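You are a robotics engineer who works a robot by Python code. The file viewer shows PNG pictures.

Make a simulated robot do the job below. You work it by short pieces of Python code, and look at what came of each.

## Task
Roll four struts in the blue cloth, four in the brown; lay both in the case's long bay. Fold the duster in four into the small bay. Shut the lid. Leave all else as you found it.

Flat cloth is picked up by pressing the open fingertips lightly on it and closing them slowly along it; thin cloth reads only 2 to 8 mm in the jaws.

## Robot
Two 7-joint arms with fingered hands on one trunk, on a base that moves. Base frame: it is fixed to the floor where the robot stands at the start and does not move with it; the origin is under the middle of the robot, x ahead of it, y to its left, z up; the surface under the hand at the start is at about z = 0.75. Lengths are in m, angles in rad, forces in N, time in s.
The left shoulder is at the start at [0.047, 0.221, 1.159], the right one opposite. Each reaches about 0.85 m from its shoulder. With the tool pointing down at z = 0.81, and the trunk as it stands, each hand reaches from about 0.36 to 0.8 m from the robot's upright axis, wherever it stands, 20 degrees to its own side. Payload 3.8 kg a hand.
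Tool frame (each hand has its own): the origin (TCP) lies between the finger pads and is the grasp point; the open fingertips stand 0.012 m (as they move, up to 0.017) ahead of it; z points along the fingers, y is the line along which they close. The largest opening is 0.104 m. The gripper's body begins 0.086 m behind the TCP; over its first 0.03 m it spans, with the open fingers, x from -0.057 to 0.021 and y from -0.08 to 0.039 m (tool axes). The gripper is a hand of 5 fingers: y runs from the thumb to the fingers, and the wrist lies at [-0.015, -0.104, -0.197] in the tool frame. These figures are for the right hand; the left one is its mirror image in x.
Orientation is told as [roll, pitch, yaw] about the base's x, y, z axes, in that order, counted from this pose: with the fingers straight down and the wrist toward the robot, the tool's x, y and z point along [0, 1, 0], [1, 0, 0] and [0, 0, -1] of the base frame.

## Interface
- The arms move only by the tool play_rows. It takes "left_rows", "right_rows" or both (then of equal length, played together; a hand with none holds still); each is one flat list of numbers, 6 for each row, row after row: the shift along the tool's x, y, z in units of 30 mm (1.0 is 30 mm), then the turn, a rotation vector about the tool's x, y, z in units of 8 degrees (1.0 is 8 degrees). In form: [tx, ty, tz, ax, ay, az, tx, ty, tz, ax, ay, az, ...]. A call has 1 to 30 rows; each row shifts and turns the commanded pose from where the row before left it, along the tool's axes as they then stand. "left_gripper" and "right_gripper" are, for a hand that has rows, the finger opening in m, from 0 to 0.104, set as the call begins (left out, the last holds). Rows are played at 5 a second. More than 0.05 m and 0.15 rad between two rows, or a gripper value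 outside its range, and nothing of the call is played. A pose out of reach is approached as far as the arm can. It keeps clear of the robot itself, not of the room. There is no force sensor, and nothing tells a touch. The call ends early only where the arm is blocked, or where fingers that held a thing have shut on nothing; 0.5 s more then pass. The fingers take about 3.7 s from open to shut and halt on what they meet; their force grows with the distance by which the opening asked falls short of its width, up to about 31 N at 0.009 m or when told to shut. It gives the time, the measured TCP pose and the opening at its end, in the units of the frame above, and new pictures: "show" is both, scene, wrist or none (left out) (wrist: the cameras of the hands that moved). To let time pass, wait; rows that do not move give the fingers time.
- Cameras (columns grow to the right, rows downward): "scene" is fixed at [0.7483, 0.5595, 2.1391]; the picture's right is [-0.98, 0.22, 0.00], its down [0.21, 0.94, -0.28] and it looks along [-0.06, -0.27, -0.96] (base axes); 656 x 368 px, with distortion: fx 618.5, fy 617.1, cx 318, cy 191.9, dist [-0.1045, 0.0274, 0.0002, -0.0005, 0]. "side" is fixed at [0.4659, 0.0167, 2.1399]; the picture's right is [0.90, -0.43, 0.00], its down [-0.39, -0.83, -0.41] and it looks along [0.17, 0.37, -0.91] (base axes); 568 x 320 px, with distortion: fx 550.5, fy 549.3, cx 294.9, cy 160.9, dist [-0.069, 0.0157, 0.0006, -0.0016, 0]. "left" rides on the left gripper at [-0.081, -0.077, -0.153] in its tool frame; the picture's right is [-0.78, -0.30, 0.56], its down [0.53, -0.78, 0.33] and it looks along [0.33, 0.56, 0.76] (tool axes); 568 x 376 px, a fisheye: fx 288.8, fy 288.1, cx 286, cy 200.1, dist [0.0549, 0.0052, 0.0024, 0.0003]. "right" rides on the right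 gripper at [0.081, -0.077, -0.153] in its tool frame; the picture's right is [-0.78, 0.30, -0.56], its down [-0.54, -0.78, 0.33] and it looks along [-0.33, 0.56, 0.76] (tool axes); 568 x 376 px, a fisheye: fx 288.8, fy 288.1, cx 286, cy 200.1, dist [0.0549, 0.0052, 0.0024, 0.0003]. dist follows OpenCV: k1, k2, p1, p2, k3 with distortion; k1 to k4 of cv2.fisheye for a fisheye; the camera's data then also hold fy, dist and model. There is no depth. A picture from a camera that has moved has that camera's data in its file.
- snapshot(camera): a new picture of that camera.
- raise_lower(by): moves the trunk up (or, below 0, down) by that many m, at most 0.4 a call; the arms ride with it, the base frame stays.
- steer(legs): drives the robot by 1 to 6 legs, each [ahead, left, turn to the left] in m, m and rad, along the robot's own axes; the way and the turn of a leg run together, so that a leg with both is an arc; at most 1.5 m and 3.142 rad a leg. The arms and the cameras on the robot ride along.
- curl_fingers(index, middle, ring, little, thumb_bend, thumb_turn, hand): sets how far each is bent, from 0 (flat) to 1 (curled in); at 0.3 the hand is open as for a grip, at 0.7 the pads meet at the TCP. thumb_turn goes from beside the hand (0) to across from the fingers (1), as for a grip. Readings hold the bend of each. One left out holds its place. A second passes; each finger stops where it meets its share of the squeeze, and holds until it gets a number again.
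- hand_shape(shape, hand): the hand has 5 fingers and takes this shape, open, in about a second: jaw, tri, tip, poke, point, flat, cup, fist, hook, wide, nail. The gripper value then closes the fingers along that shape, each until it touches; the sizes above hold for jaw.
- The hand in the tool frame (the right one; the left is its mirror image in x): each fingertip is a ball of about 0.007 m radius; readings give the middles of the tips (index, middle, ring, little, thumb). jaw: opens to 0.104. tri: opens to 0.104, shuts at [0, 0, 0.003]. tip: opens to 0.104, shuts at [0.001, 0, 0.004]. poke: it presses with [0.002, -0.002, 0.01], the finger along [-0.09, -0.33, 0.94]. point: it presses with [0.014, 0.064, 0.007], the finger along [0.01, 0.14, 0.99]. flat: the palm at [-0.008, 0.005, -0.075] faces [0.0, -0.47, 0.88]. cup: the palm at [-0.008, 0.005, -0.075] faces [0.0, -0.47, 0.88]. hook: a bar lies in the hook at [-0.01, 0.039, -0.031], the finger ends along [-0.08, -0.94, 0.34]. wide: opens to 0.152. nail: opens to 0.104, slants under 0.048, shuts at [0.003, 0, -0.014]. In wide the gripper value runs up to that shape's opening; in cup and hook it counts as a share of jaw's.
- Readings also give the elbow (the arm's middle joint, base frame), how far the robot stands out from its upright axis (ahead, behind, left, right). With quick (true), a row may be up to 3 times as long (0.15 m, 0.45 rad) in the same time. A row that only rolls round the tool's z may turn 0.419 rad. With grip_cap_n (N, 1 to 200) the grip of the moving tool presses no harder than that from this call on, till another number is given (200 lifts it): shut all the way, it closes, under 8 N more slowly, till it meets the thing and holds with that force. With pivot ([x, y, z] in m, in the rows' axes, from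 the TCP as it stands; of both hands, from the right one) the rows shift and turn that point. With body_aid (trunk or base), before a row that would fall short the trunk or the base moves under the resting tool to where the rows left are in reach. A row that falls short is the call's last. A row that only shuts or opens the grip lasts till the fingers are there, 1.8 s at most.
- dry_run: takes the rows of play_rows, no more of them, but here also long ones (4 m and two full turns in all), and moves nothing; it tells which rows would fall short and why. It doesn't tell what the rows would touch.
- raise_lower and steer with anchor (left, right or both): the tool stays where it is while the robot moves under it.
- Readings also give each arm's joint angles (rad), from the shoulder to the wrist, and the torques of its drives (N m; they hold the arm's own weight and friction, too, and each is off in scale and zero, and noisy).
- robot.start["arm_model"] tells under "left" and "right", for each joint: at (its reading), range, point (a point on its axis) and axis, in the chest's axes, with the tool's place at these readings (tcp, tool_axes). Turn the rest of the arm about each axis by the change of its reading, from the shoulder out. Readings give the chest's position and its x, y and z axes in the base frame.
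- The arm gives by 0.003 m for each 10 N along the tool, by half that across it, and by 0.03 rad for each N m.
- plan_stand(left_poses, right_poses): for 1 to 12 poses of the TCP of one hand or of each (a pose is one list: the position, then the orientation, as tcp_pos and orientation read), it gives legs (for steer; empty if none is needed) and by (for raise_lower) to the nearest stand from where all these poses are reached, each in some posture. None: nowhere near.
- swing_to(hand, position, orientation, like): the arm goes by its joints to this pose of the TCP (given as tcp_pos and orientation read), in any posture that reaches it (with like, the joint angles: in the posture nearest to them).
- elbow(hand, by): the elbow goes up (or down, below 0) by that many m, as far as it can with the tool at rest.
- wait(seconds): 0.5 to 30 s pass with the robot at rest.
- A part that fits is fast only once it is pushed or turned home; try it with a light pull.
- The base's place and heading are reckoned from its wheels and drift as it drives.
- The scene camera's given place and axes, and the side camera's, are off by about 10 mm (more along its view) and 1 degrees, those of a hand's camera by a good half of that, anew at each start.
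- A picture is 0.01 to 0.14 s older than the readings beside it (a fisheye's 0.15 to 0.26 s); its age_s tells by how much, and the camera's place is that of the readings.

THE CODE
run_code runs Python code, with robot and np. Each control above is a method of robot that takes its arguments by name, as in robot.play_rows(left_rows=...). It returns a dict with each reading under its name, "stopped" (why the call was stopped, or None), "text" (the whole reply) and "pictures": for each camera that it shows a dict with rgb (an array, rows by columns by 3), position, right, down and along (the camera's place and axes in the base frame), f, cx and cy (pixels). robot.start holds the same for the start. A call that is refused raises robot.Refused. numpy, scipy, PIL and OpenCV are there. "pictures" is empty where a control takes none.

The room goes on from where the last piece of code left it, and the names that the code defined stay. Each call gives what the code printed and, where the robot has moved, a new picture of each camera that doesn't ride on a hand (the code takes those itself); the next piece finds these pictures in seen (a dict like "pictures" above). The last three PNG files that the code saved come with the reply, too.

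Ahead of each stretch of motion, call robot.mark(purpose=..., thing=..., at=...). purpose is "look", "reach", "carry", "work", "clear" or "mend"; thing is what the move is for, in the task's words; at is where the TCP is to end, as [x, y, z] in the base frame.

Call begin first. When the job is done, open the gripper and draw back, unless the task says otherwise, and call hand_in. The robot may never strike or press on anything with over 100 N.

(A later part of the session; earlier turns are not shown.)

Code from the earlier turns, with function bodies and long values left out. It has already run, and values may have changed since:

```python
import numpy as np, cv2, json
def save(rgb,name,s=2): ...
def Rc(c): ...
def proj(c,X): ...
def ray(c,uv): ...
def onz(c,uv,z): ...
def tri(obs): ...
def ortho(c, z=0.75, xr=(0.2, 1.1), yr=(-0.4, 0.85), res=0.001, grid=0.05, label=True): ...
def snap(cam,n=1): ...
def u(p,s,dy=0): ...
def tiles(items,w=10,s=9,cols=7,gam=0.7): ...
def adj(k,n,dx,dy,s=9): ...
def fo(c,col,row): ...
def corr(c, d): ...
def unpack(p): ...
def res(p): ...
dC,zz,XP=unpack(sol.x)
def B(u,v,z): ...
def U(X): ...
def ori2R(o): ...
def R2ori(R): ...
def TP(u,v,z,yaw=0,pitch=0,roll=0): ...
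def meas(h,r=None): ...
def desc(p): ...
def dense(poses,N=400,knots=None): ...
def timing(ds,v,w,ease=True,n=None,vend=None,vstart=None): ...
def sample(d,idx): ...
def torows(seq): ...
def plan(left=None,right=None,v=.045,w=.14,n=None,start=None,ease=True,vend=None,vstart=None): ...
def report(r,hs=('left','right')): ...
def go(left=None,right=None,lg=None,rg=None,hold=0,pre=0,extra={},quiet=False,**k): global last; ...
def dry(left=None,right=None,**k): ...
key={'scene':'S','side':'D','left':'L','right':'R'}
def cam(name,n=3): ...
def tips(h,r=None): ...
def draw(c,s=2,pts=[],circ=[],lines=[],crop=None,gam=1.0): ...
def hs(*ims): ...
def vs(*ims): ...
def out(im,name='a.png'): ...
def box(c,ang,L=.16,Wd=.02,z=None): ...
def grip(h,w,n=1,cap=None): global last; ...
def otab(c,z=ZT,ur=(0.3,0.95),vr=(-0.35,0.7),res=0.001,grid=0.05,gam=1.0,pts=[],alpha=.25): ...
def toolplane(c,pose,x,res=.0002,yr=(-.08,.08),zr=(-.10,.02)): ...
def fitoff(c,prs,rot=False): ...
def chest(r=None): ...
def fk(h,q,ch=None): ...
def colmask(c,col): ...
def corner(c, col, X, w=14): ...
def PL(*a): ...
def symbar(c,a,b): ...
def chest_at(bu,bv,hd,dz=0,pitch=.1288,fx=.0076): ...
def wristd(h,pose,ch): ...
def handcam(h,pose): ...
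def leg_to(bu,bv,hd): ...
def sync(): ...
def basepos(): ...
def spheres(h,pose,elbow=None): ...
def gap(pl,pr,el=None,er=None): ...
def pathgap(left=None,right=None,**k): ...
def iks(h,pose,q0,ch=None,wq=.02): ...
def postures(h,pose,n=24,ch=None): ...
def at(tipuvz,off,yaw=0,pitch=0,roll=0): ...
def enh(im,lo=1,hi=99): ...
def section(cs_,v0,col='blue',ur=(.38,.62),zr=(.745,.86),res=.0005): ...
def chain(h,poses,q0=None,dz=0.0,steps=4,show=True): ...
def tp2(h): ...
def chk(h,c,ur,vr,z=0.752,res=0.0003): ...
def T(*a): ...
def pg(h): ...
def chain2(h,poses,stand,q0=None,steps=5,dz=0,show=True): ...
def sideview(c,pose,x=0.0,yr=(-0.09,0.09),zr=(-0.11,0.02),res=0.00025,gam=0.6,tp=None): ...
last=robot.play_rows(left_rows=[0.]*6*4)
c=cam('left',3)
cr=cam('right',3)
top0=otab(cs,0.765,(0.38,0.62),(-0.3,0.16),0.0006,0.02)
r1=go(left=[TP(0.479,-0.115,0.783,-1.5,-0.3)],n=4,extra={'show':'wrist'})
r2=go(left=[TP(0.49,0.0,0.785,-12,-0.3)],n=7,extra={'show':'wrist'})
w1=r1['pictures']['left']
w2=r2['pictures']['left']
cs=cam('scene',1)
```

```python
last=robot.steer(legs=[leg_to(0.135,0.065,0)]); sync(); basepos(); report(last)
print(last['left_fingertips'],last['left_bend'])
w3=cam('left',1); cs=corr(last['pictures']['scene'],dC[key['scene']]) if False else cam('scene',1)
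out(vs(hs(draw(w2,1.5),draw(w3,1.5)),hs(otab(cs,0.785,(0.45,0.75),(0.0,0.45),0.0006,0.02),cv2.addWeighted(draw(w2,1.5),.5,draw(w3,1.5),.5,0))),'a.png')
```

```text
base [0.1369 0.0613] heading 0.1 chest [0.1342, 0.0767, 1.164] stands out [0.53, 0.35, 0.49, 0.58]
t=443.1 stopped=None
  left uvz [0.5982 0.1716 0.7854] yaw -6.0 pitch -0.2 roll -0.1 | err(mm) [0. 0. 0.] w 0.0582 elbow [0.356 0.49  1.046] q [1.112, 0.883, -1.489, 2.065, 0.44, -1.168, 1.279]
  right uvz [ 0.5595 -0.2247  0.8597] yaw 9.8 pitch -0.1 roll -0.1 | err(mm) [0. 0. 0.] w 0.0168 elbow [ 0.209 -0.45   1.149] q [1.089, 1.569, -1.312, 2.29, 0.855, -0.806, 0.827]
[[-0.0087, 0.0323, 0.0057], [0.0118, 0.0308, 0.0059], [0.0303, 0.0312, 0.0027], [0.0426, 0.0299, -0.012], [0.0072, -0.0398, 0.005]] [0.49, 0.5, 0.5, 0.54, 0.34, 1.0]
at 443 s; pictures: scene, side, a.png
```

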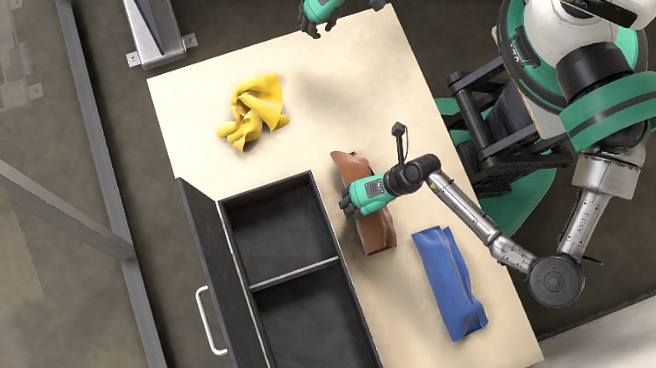

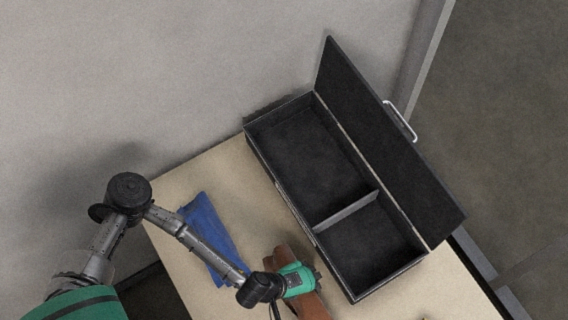

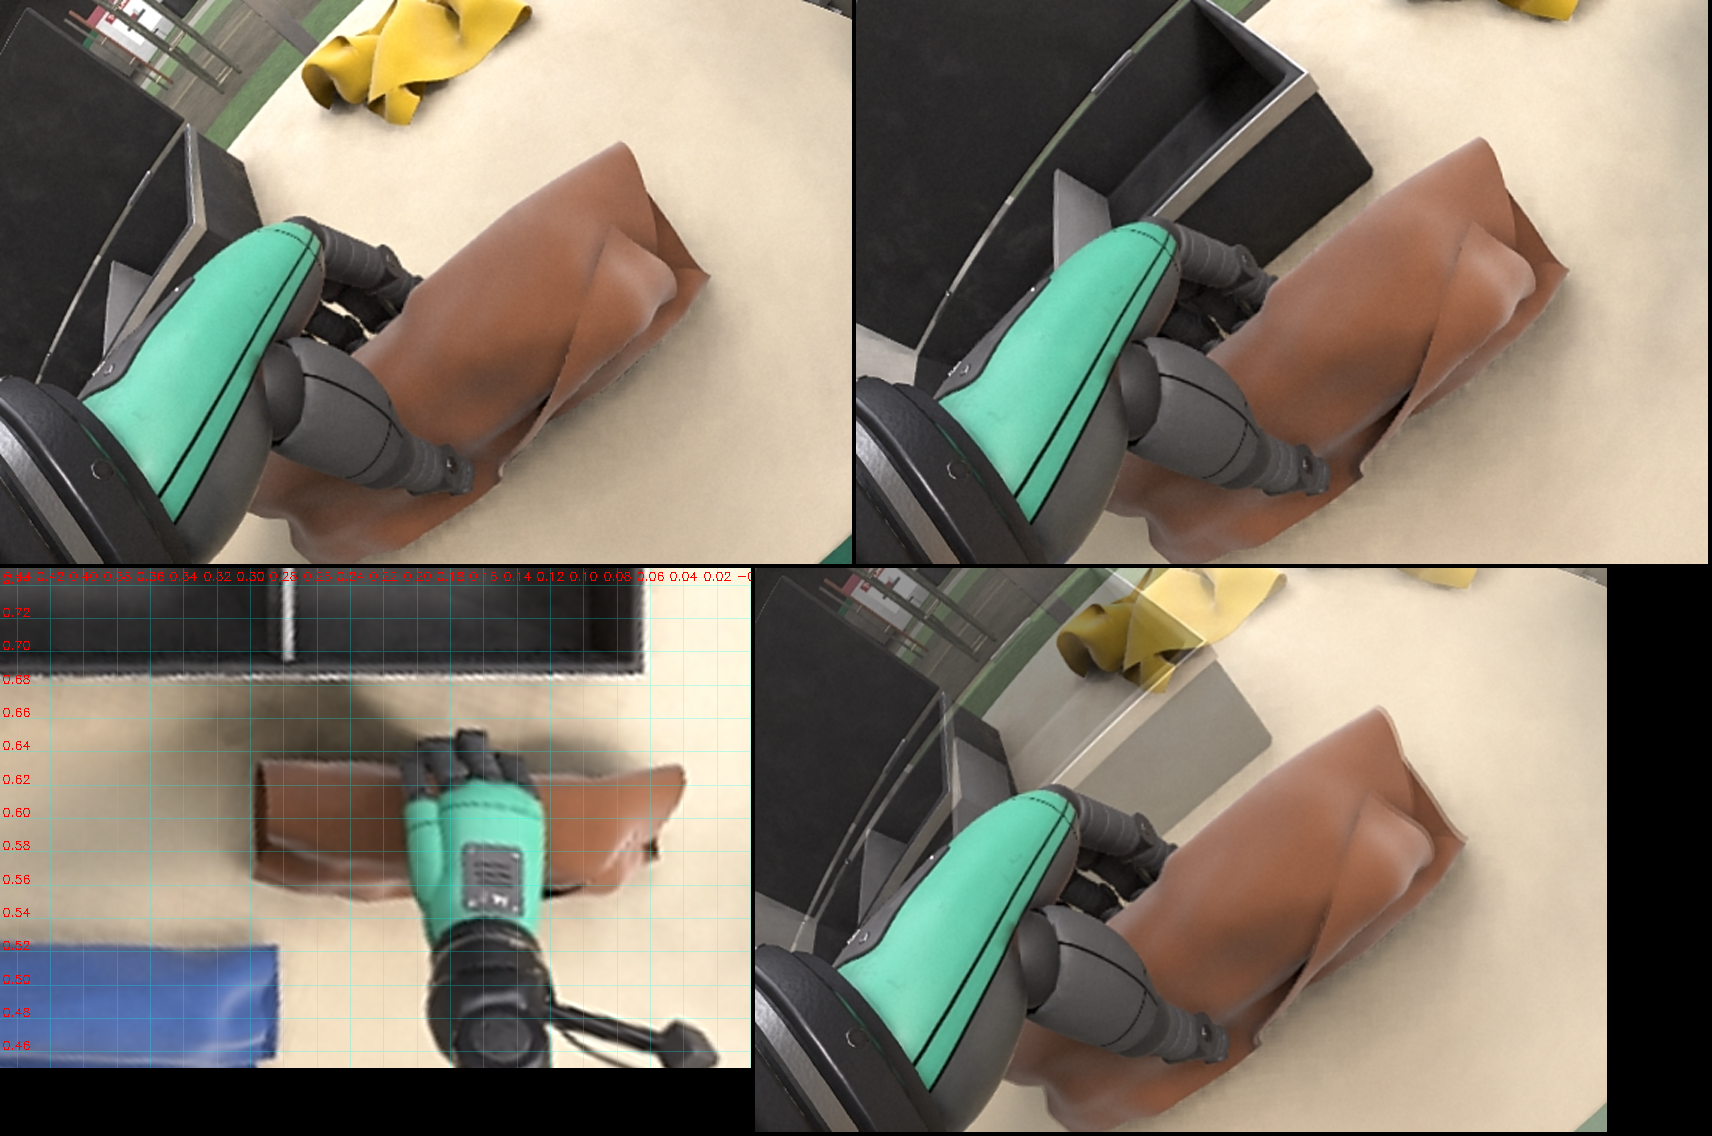

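```python
robot.mark(purpose='carry',thing='brown roll',at=[float(x) for x in B(0.838,0.446,0.769)])
P=[TP(0.602,0.23,0.85,-5.5),TP(0.655,0.35,0.897,-5),TP(0.76,0.432,0.897,-4.5),TP(0.825,0.446,0.872,-4.5)]
r=dry(left=P,v=0.035)
if 'every row' in r['text']:
    go(left=P,v=0.035)
print(last['left_fingertips'])
w4=cam('left',2); cd=cam('side',3)
out(vs(hs(draw(w4,1.5),draw(cd,3,crop=(220,60,480,310))),hs(otab(w4,0.837,(0.66,0.96),(0.2,0.65),0.0006,0.02,gam=0.6),otab(cd,0.837,(0.66,0.96),(0.2,0.65),0.0006,0.02,gam=0.6))),'a.png')
```

```text
15 rows: every row is in reach
left fingertips at the last pose, as now bent (base frame): [[0.805, 0.526, 0.866], [0.803, 0.546, 0.866], [0.802, 0.564, 0.869], [0.801, 0.577, 0.884], [0.732, 0.539, 0.867]]
rows 15 t=446.9 stopped=None
  left uvz [0.826  0.4462 0.8717] yaw -4.6 pitch -0.2 roll -0.0 | err(mm) [ 1.   0.2 -0.3] w 0.0582 elbow [0.394 0.477 1.096] q [1.37, 0.815, -1.244, 0.955, 1.318, -0.859, 0.038]
[[-0.0087, 0.0323, 0.0057], [0.0118, 0.0308, 0.0059], [0.0303, 0.0312, 0.0027], [0.0426, 0.0299, -0.012], [0.0072, -0.0398, 0.005]]
at 447 s; pictures: scene, side, a.png
```

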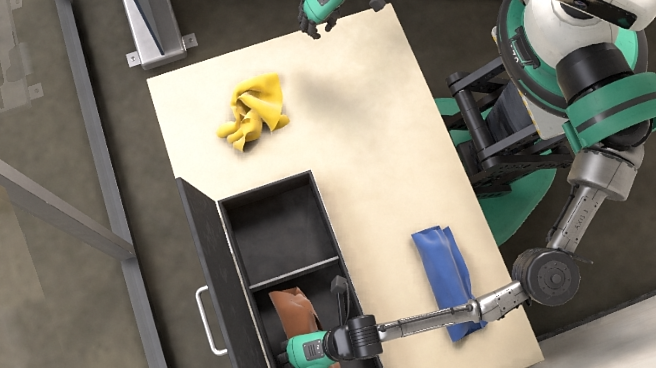

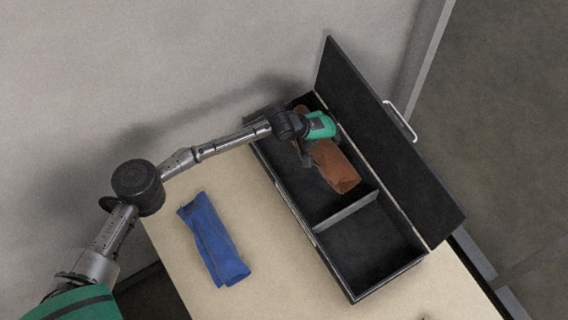

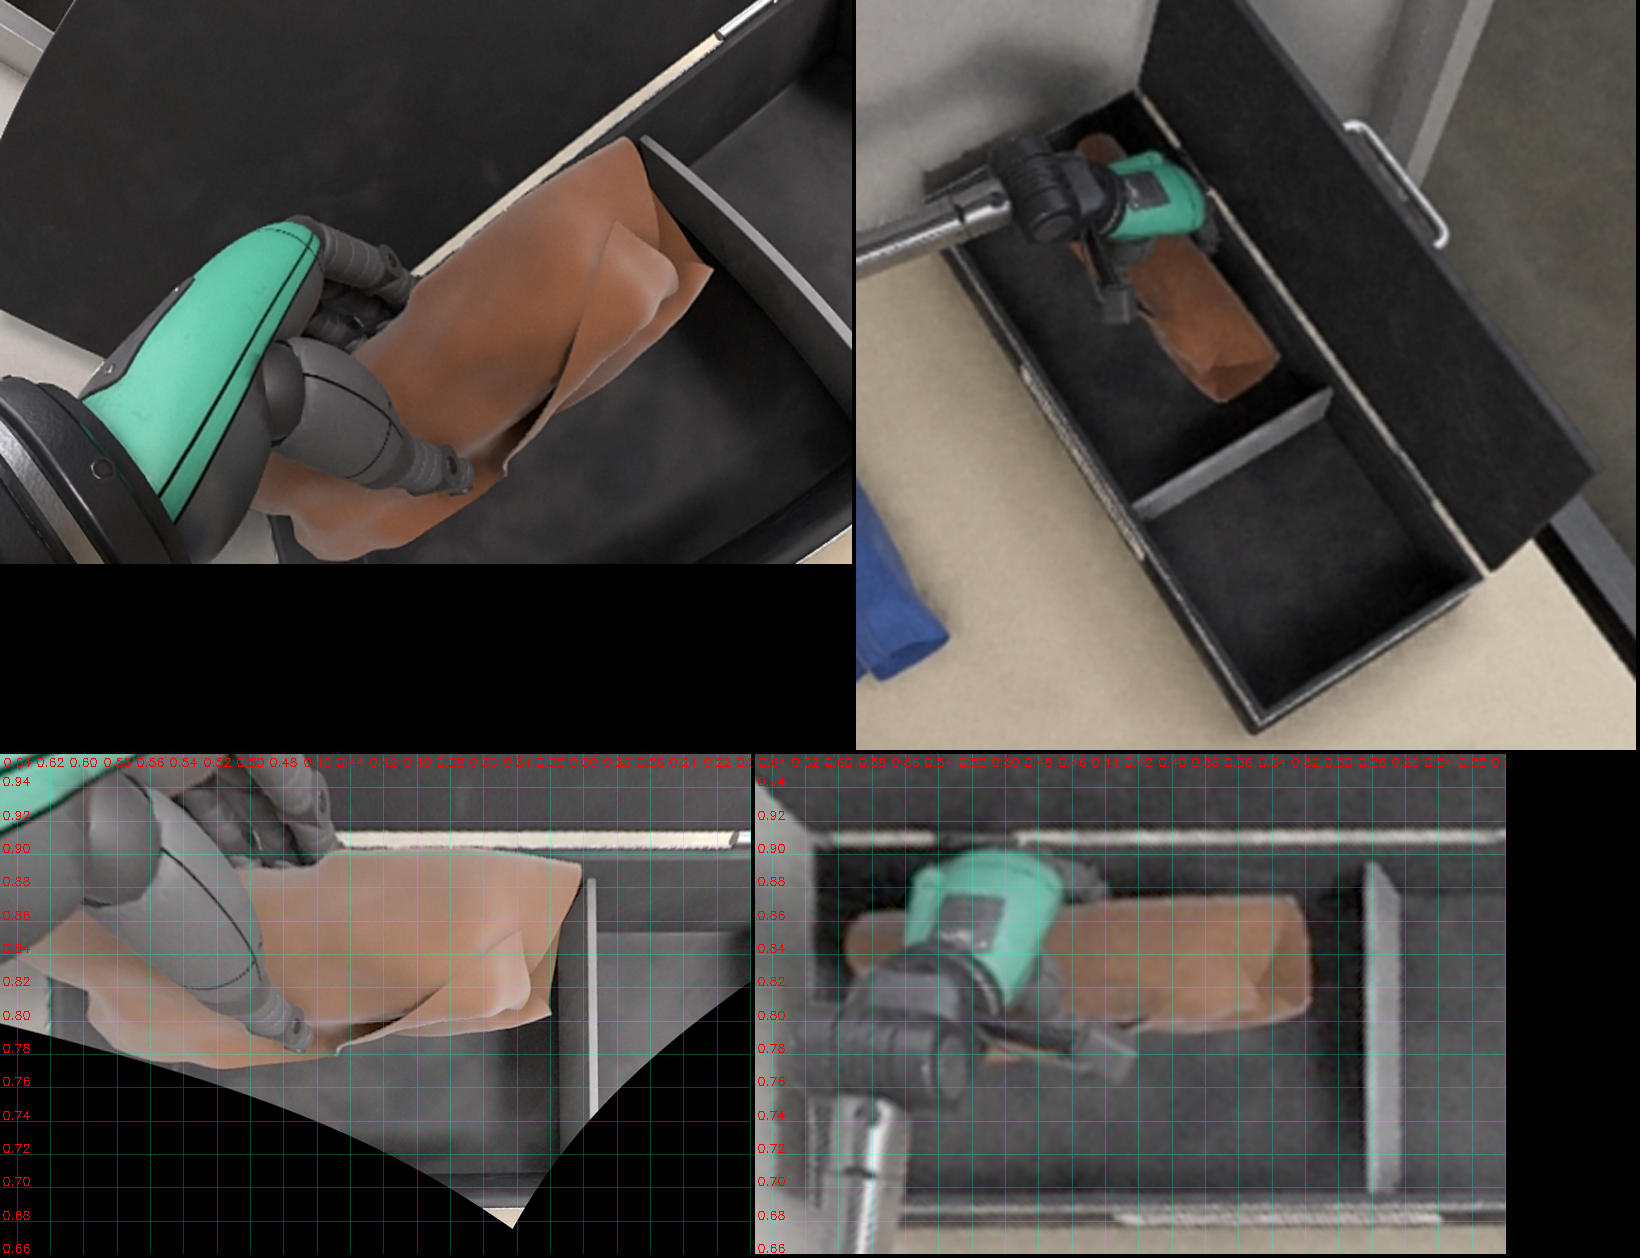

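```python
go(left=[TP(0.832,0.446,0.82,-4.5),TP(0.833,0.446,0.769,-4.5,-0.3)],n=8)
print(last['left_fingertips'],last['left_joint torques'])
w5=cam('left',2); cd=cam('side',3)
out(hs(draw(w5,1.5,gam=0.7),draw(cd,3,crop=(220,60,480,250),gam=0.7)),'a.png')
```

```text
rows 8 t=449.0 stopped=None
  left uvz [0.8344 0.4464 0.7712] yaw -4.7 pitch -0.4 roll 0.1 | err(mm) [1.4 0.4 2.2] w 0.0582 elbow [0.416 0.429 1.058] q [1.253, 0.611, -1.229, 0.595, 1.421, -0.668, -0.194]
[[-0.0087, 0.0323, 0.0057], [0.0118, 0.0308, 0.0059], [0.0303, 0.0302, 0.0025], [0.0422, 0.0303, -0.0116], [0.0025, -0.0402, 0.006]] [15.92, 2.2, 3.53, 2.18, 0.1, 0.29, 0.0]
at 449 s; pictures: scene, side, a.png
```

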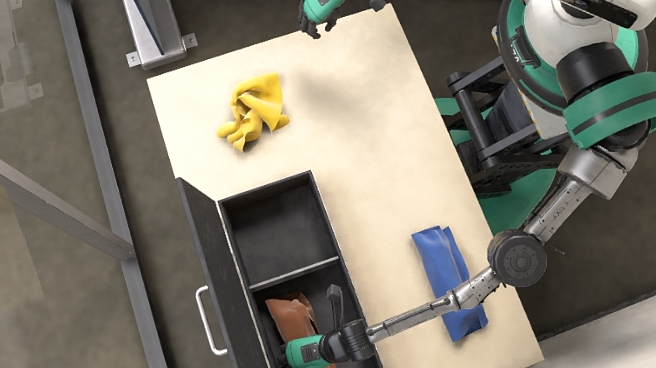

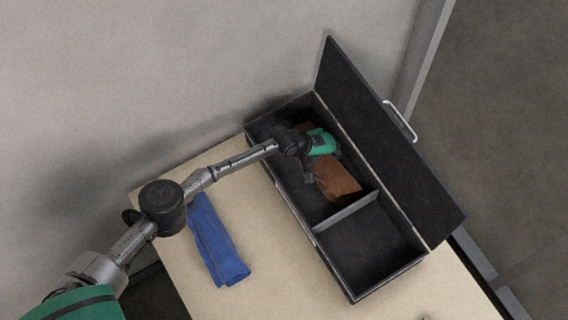

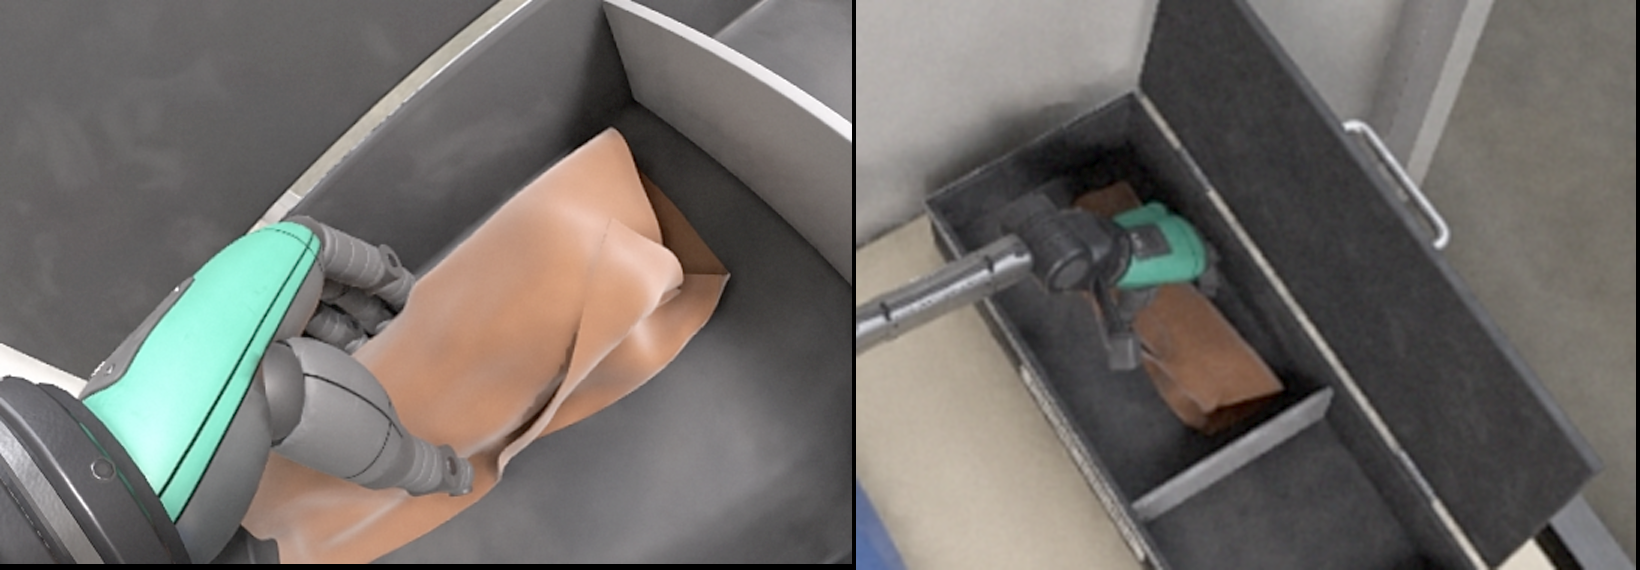

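```python
robot.mark(purpose='clear',thing='brown roll',at=[float(x) for x in B(0.825,0.446,0.87)])
go(left=[TP(0.831,0.446,0.774,-4.5)],lg=0.082,n=4)
print(last['left_fingertips'])
go(left=[TP(0.830,0.446,0.82,-4.5),TP(0.815,0.444,0.868,-4.5)],n=6)
w5=cam('left',2); cd=cam('side',3)
out(hs(draw(w5,1.5,gam=0.7),draw(cd,3,crop=(220,60,480,250),gam=0.7)),'a.png')
```

```text
rows 4 t=450.5 stopped=None
  left uvz [0.831  0.4463 0.7726] yaw -4.7 pitch -0.2 roll 0.0 | err(mm) [ 0.   0.3 -1.4] w 0.0819 elbow [0.413 0.435 1.059] q [1.25, 0.635, -1.234, 0.641, 1.407, -0.675, -0.161]
[[-0.0055, 0.048, 0.0037], [0.0115, 0.0488, 0.004], [0.0278, 0.0489, 0.0], [0.0435, 0.0489, -0.0145], [0.0001, -0.0489, 0.0037]]
rows 6 t=452.3 stopped=None
  left uvz [0.8156 0.4451 0.8678] yaw -4.6 pitch -0.3 roll 0.1 | err(mm) [ 0.6  1.1 -0.2] w 0.0819 elbow [0.385 0.486 1.099] q [1.367, 0.86, -1.286, 1.028, 1.319, -0.836, 0.086]
at 452 s; pictures: scene, side, a.png
```

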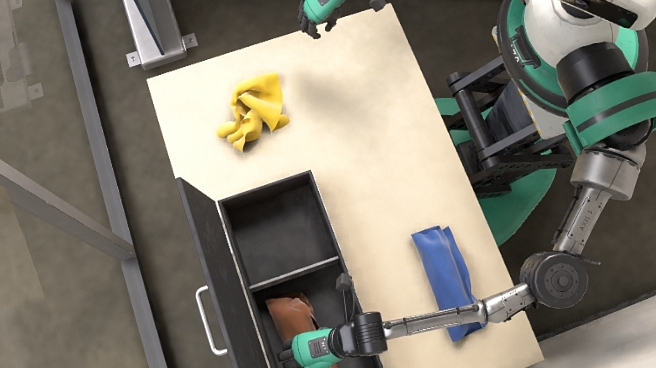

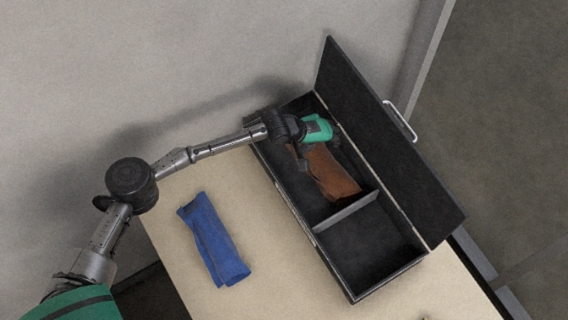

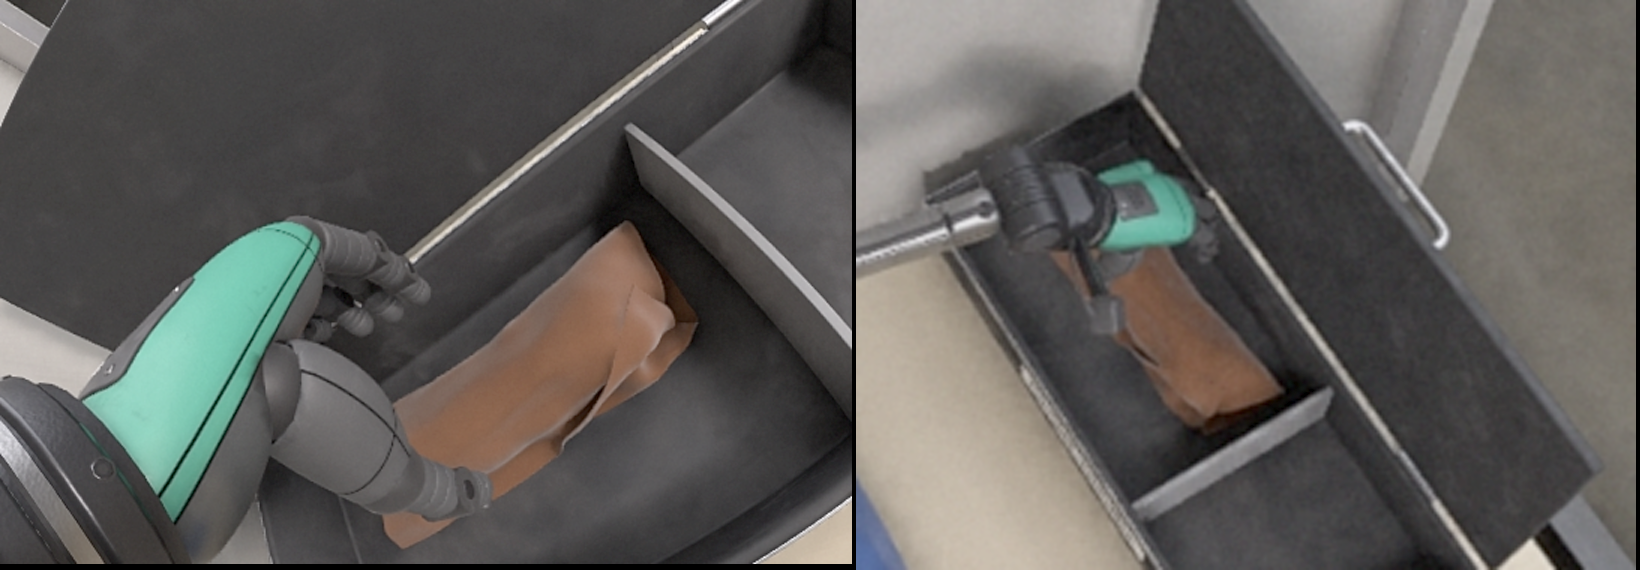

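```python
out(vs(otab(w5,0.763,(0.68,0.92),(0.26,0.63),0.0005,0.02,gam=0.7),otab(cd,0.763,(0.68,0.92),(0.26,0.63),0.0005,0.02,gam=0.7)),'a.png')
```

```text
at 452 s; pictures: a.png
```

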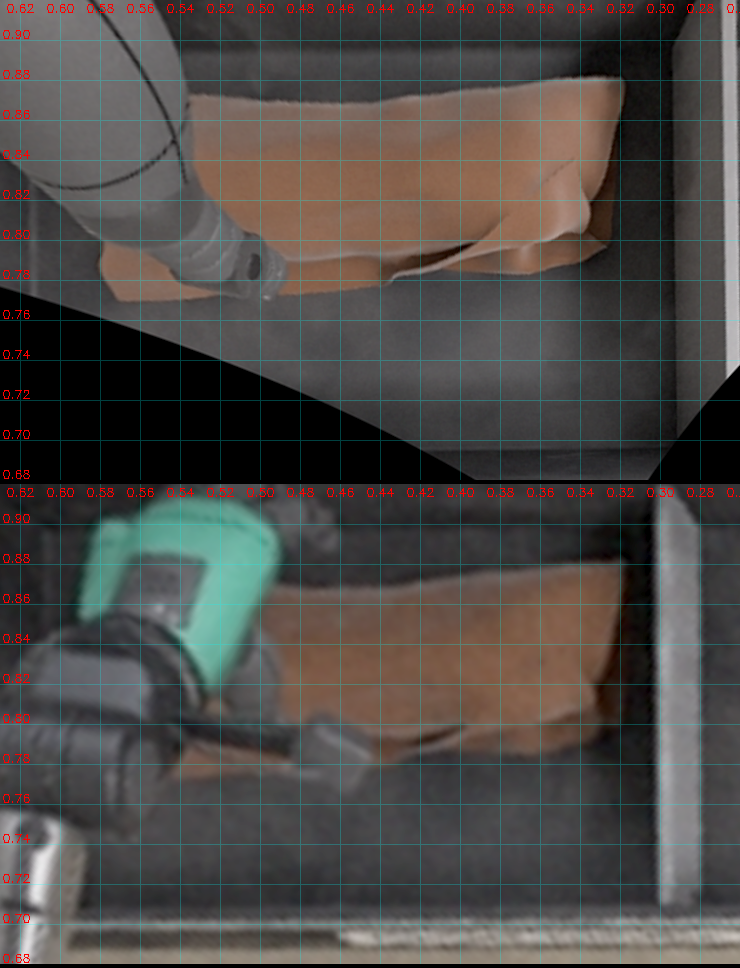

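```python
robot.mark(purpose='reach',thing='blue roll',at=[float(x) for x in B(0.4775,0.405,0.759)])
P=[TP(0.70,0.432,0.878,-5),TP(0.52,0.409,0.85,-5),TP(0.479,0.405,0.818,-5,-0.3)]
r=dry(left=P)
if 'every row' in r['text']:
    go(left=P,lg=0.10)
    last=robot.curl_fingers(index=.31,middle=.31,ring=.31,little=.34,thumb_bend=.5,thumb_turn=1.0,hand='left')
print(last['left_fingertips'],last['left_bend']); print([U(t).round(4) for t in tips('left')])
c=cam('left',3)
out(hs(draw(c,1.5),chk('left',c,(0.40,0.6),(0.26,0.55),z=0.765,res=0.0004)),'a.png')
```

```text
11 rows: every row is in reach
left fingertips at the last pose, as now bent (base frame): [[0.481, 0.45, 0.814], [0.481, 0.467, 0.814], [0.481, 0.484, 0.818], [0.481, 0.499, 0.833], [0.384, 0.454, 0.814]]
rows 11 t=454.8 stopped=None
  left uvz [0.4794 0.4057 0.818 ] yaw -4.8 pitch -0.2 roll -0.0 | err(mm) [0.4 0.7 0. ] w 0.0954 elbow [0.135 0.573 1.188] q [1.133, 1.855, -1.642, 2.393, 0.567, -0.565, 1.004]
[[-0.0058, 0.056, 0.004], [0.0111, 0.0577, 0.0035], [0.0277, 0.0584, -0.0002], [0.0434, 0.0544, -0.0166], [-0.0003, -0.0339, 0.0033]] [0.32, 0.31, 0.31, 0.34, 0.55, 0.99]
[array([0.5349, 0.3954, 0.8137]), array([0.538 , 0.4121, 0.8142]), array([0.5401, 0.4286, 0.8179]), array([0.5374, 0.4446, 0.8343]), array([0.4458, 0.4085, 0.8142])]
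at 456 s; pictures: scene, side, a.png
```

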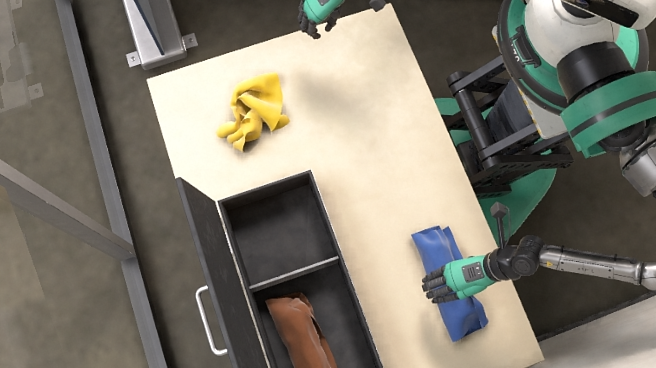

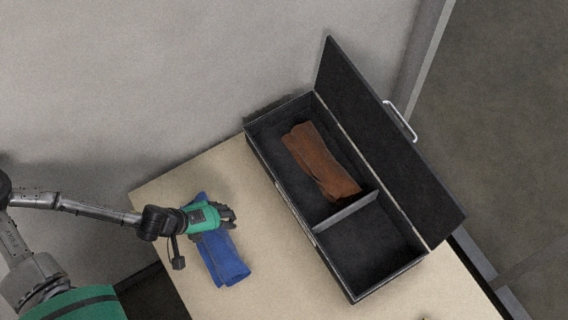

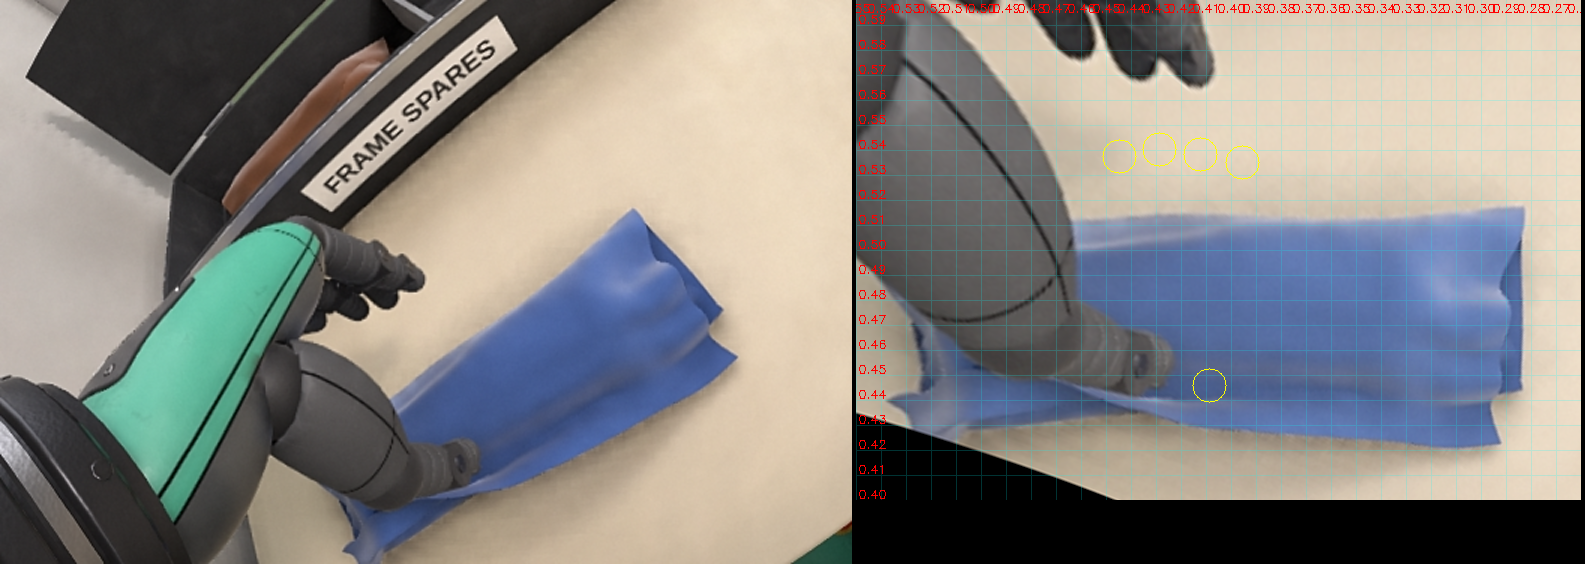

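```python
go(left=[TP(0.4695,0.405,0.80,-5,-0.3),TP(0.468,0.405,0.7595,-5,-0.3)],n=7)
print([U(t).round(4) for t in tips('left')])
if U(tips('left')[4])[2]<0.762:
    last=robot.curl_fingers(index=.72,middle=.72,ring=.72,little=.55,thumb_bend=.7,hand='left')
    last=robot.play_rows(left_rows=[0.]*6*4); report(last,('left',)); print(last['left_fingertips'],last['left_bend'])
    print([U(t).round(4) for t in tips('left')])
c=cam('left',1); cd=cam('side',2)
out(hs(draw(c,1.5),draw(cd,4,crop=(130,160,290,300))),'a.png')
```

```text
rows 7 t=457.6 stopped=None
  left uvz [0.4688 0.4052 0.7604] yaw -4.9 pitch 0.0 roll 0.0 | err(mm) [0.8 0.2 0.9] w 0.0759 elbow [0.158 0.576 1.167] q [1.129, 1.744, -1.817, 2.292, 0.241, -0.517, 1.257]
[array([0.5241, 0.3946, 0.7564]), array([0.5272, 0.4113, 0.7569]), array([0.5293, 0.4278, 0.7606]), array([0.5267, 0.4438, 0.777 ]), array([0.435 , 0.4078, 0.7571])]
t=460.3 stopped=None
  left uvz [0.4694 0.4049 0.7622] yaw -5.0 pitch -0.5 roll -0.1 | err(mm) [ 1.4 -0.1  2.7] w 0.0615 elbow [0.157 0.576 1.168] q [1.131, 1.749, -1.82, 2.293, 0.223, -0.511, 1.271]
[[-0.0084, 0.0351, 0.0081], [0.0152, 0.0308, 0.0063], [0.0312, 0.0296, 0.0012], [0.0419, 0.0296, -0.0114], [0.0007, -0.041, 0.0065]] [0.45, 0.51, 0.53, 0.55, 0.34, 1.0]
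[array([0.5037, 0.3935, 0.7544]), array([0.5015, 0.4174, 0.7561]), array([0.5016, 0.4334, 0.7612]), array([0.5024, 0.4441, 0.7738]), array([0.4287, 0.4091, 0.7553])]
at 460 s; pictures: scene, side, a.png
```

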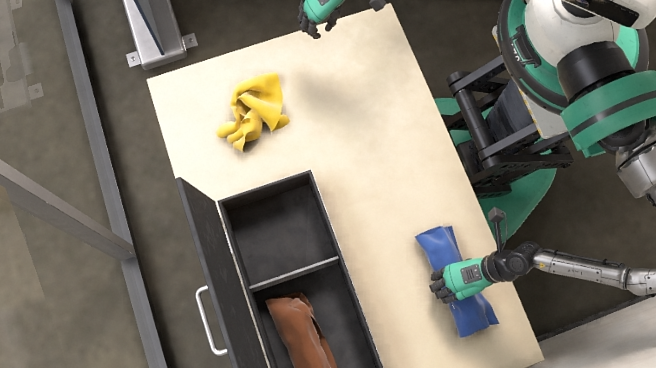

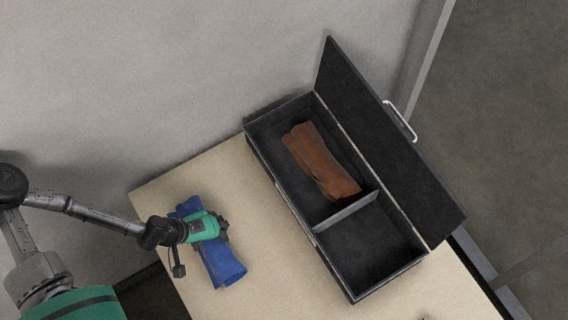

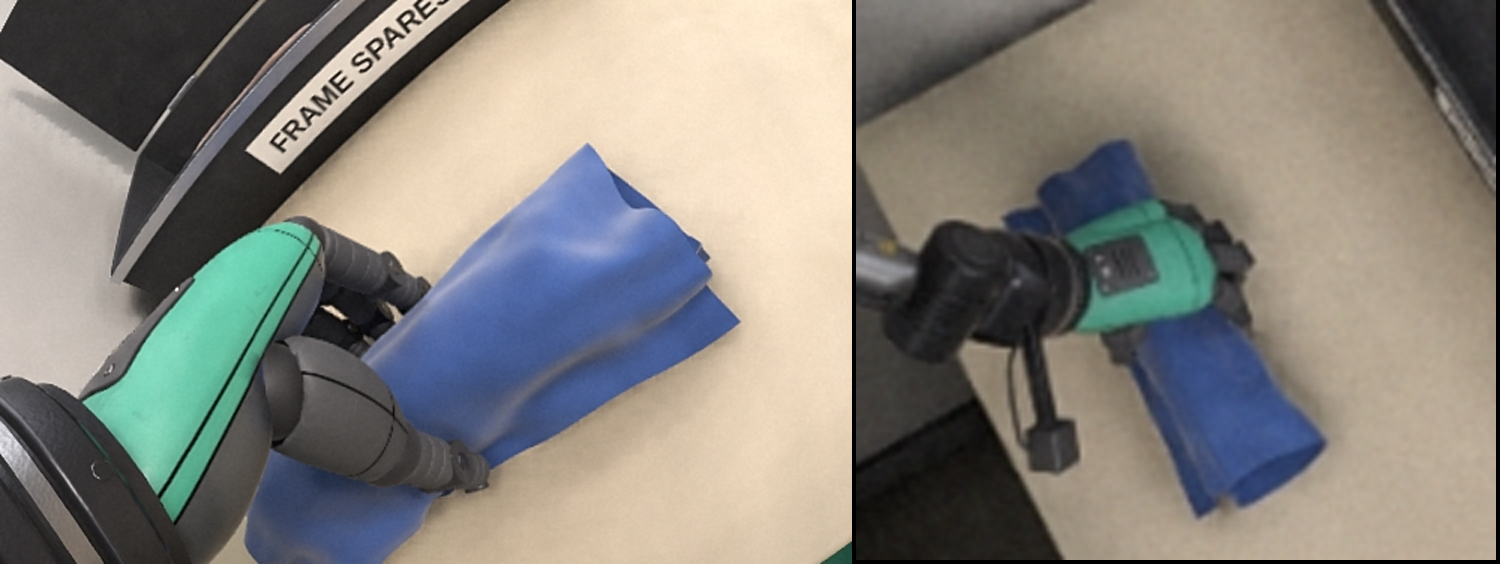

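```python
robot.mark(purpose='carry',thing='blue roll',at=[float(x) for x in B(0.756,0.446,0.769)])
r1=go(left=[TP(0.472,0.406,0.785,-5,-0.3)],n=4,extra={'show':'wrist'})
print(last['left_fingertips'])
r2=go(left=[TP(0.56,0.43,0.792,-6,-0.3)],n=6,extra={'show':'wrist'})
print(last['left_fingertips'])
w1=r1['pictures']['left']; w2=r2['pictures']['left']
cs=cam('scene',1); cd=cam('side',1)
out(vs(hs(draw(w1,1.5),draw(w2,1.5)),hs(otab(cs,0.79,(0.46,0.72),(0.26,0.6),0.0005,0.02),otab(cd,0.79,(0.46,0.72),(0.26,0.6),0.0005,0.02))),'a.png')
```

```text
rows 4 t=461.8 stopped=None
  left uvz [0.4726 0.4065 0.7838] yaw -5.2 pitch -0.6 roll -0.2 | err(mm) [ 0.6  0.5 -1.2] w 0.0612 elbow [0.146 0.575 1.178] q [1.119, 1.801, -1.745, 2.335, 0.353, -0.511, 1.161]
[[-0.0084, 0.0351, 0.0081], [0.0143, 0.0312, 0.0061], [0.0302, 0.0276, 0.0037], [0.0441, 0.0293, -0.0117], [0.001, -0.0401, 0.006]]
rows 6 t=463.6 stopped=None
  left uvz [0.5607 0.4305 0.7913] yaw -6.2 pitch -0.2 roll -0.4 | err(mm) [ 0.7  0.5 -0.7] w 0.0582 elbow [0.198 0.577 1.152] q [1.117, 1.607, -1.55, 2.066, 0.796, -0.524, 0.792]
[[-0.0089, 0.0325, 0.0066], [0.0143, 0.0312, 0.0061], [0.0305, 0.0293, 0.0026], [0.0441, 0.0293, -0.0117], [0.001, -0.0393, 0.0052]]
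at 464 s; pictures: scene, side, a.png
```

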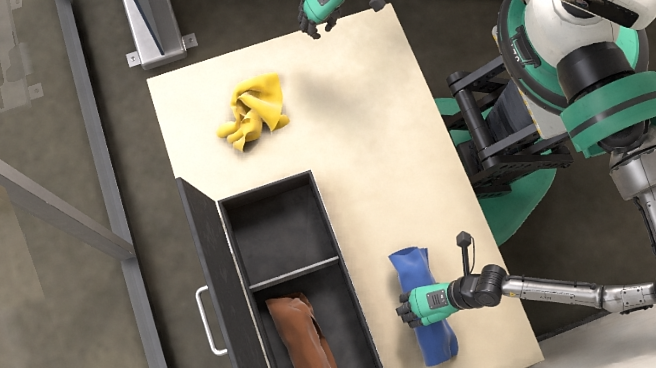

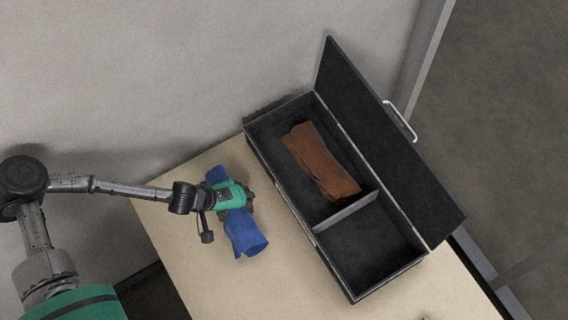

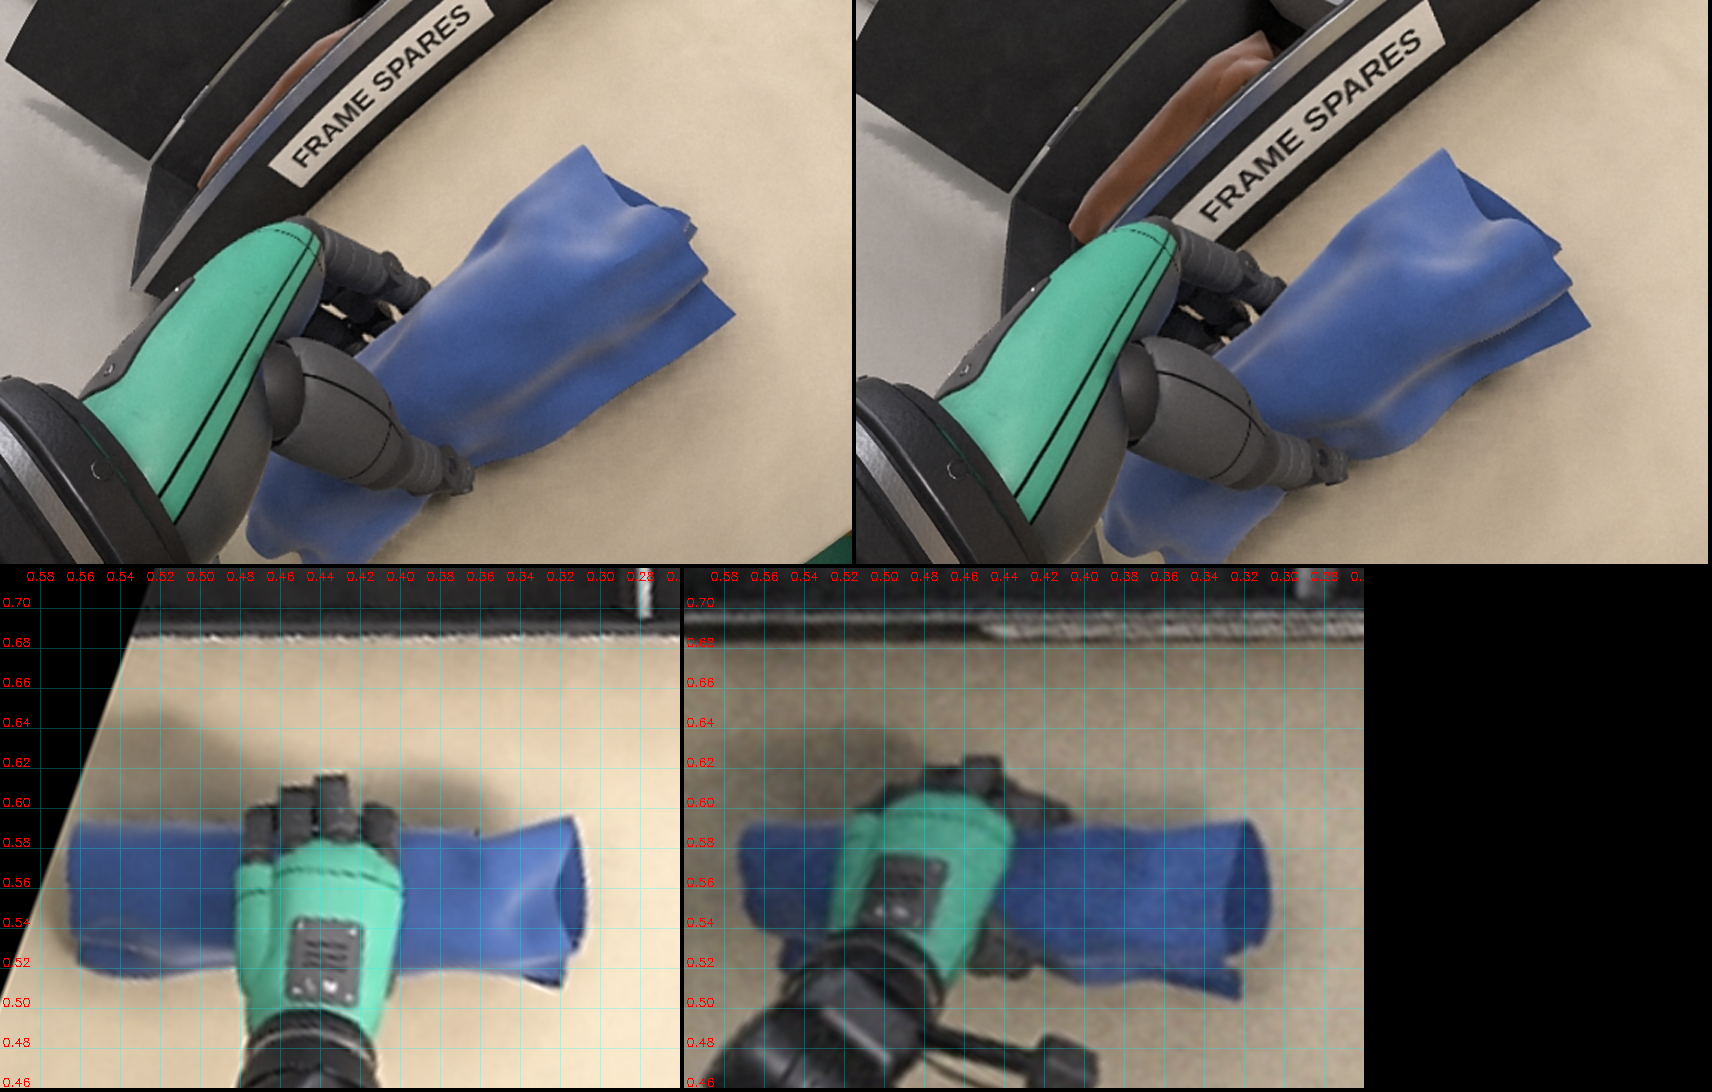

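```python
w3=cam('left',1)
m2,m3=colmask(w2,'blue')>0,colmask(w3,'blue')>0
reg=np.zeros_like(m2); reg[90:260,230:420]=True
print('changed px',int(((m2^m3)&reg).sum()),'of',int((m2&reg).sum()))
P=[TP(0.60,0.434,0.862,-5.5),TP(0.67,0.438,0.897,-5),TP(0.745,0.44,0.888,-5),TP(0.762,0.44,0.845,-5)]
r=dry(left=P,v=0.035)
if 'every row' in r['text'] and ((m2^m3)&reg).sum()<500:
    go(left=P,v=0.035)
w4=cam('left',1); cd=cam('side',1)
out(vs(hs(draw(w3,1.5),draw(w4,1.5,gam=0.7)),hs(otab(w4,0.837,(0.66,0.92),(0.26,0.63),0.0005,0.02,gam=0.7),otab(cd,0.837,(0.66,0.92),(0.26,0.63),0.0005,0.02,gam=0.7))),'a.png')
```

```text
changed px 2805 of 17002
11 rows: every row is in reach
left fingertips at the last pose, as now bent (base frame): [[0.742, 0.512, 0.838], [0.741, 0.536, 0.839], [0.739, 0.552, 0.842], [0.738, 0.564, 0.857], [0.67, 0.525, 0.841]]
at 466 s; pictures: scene, side, a.png
```

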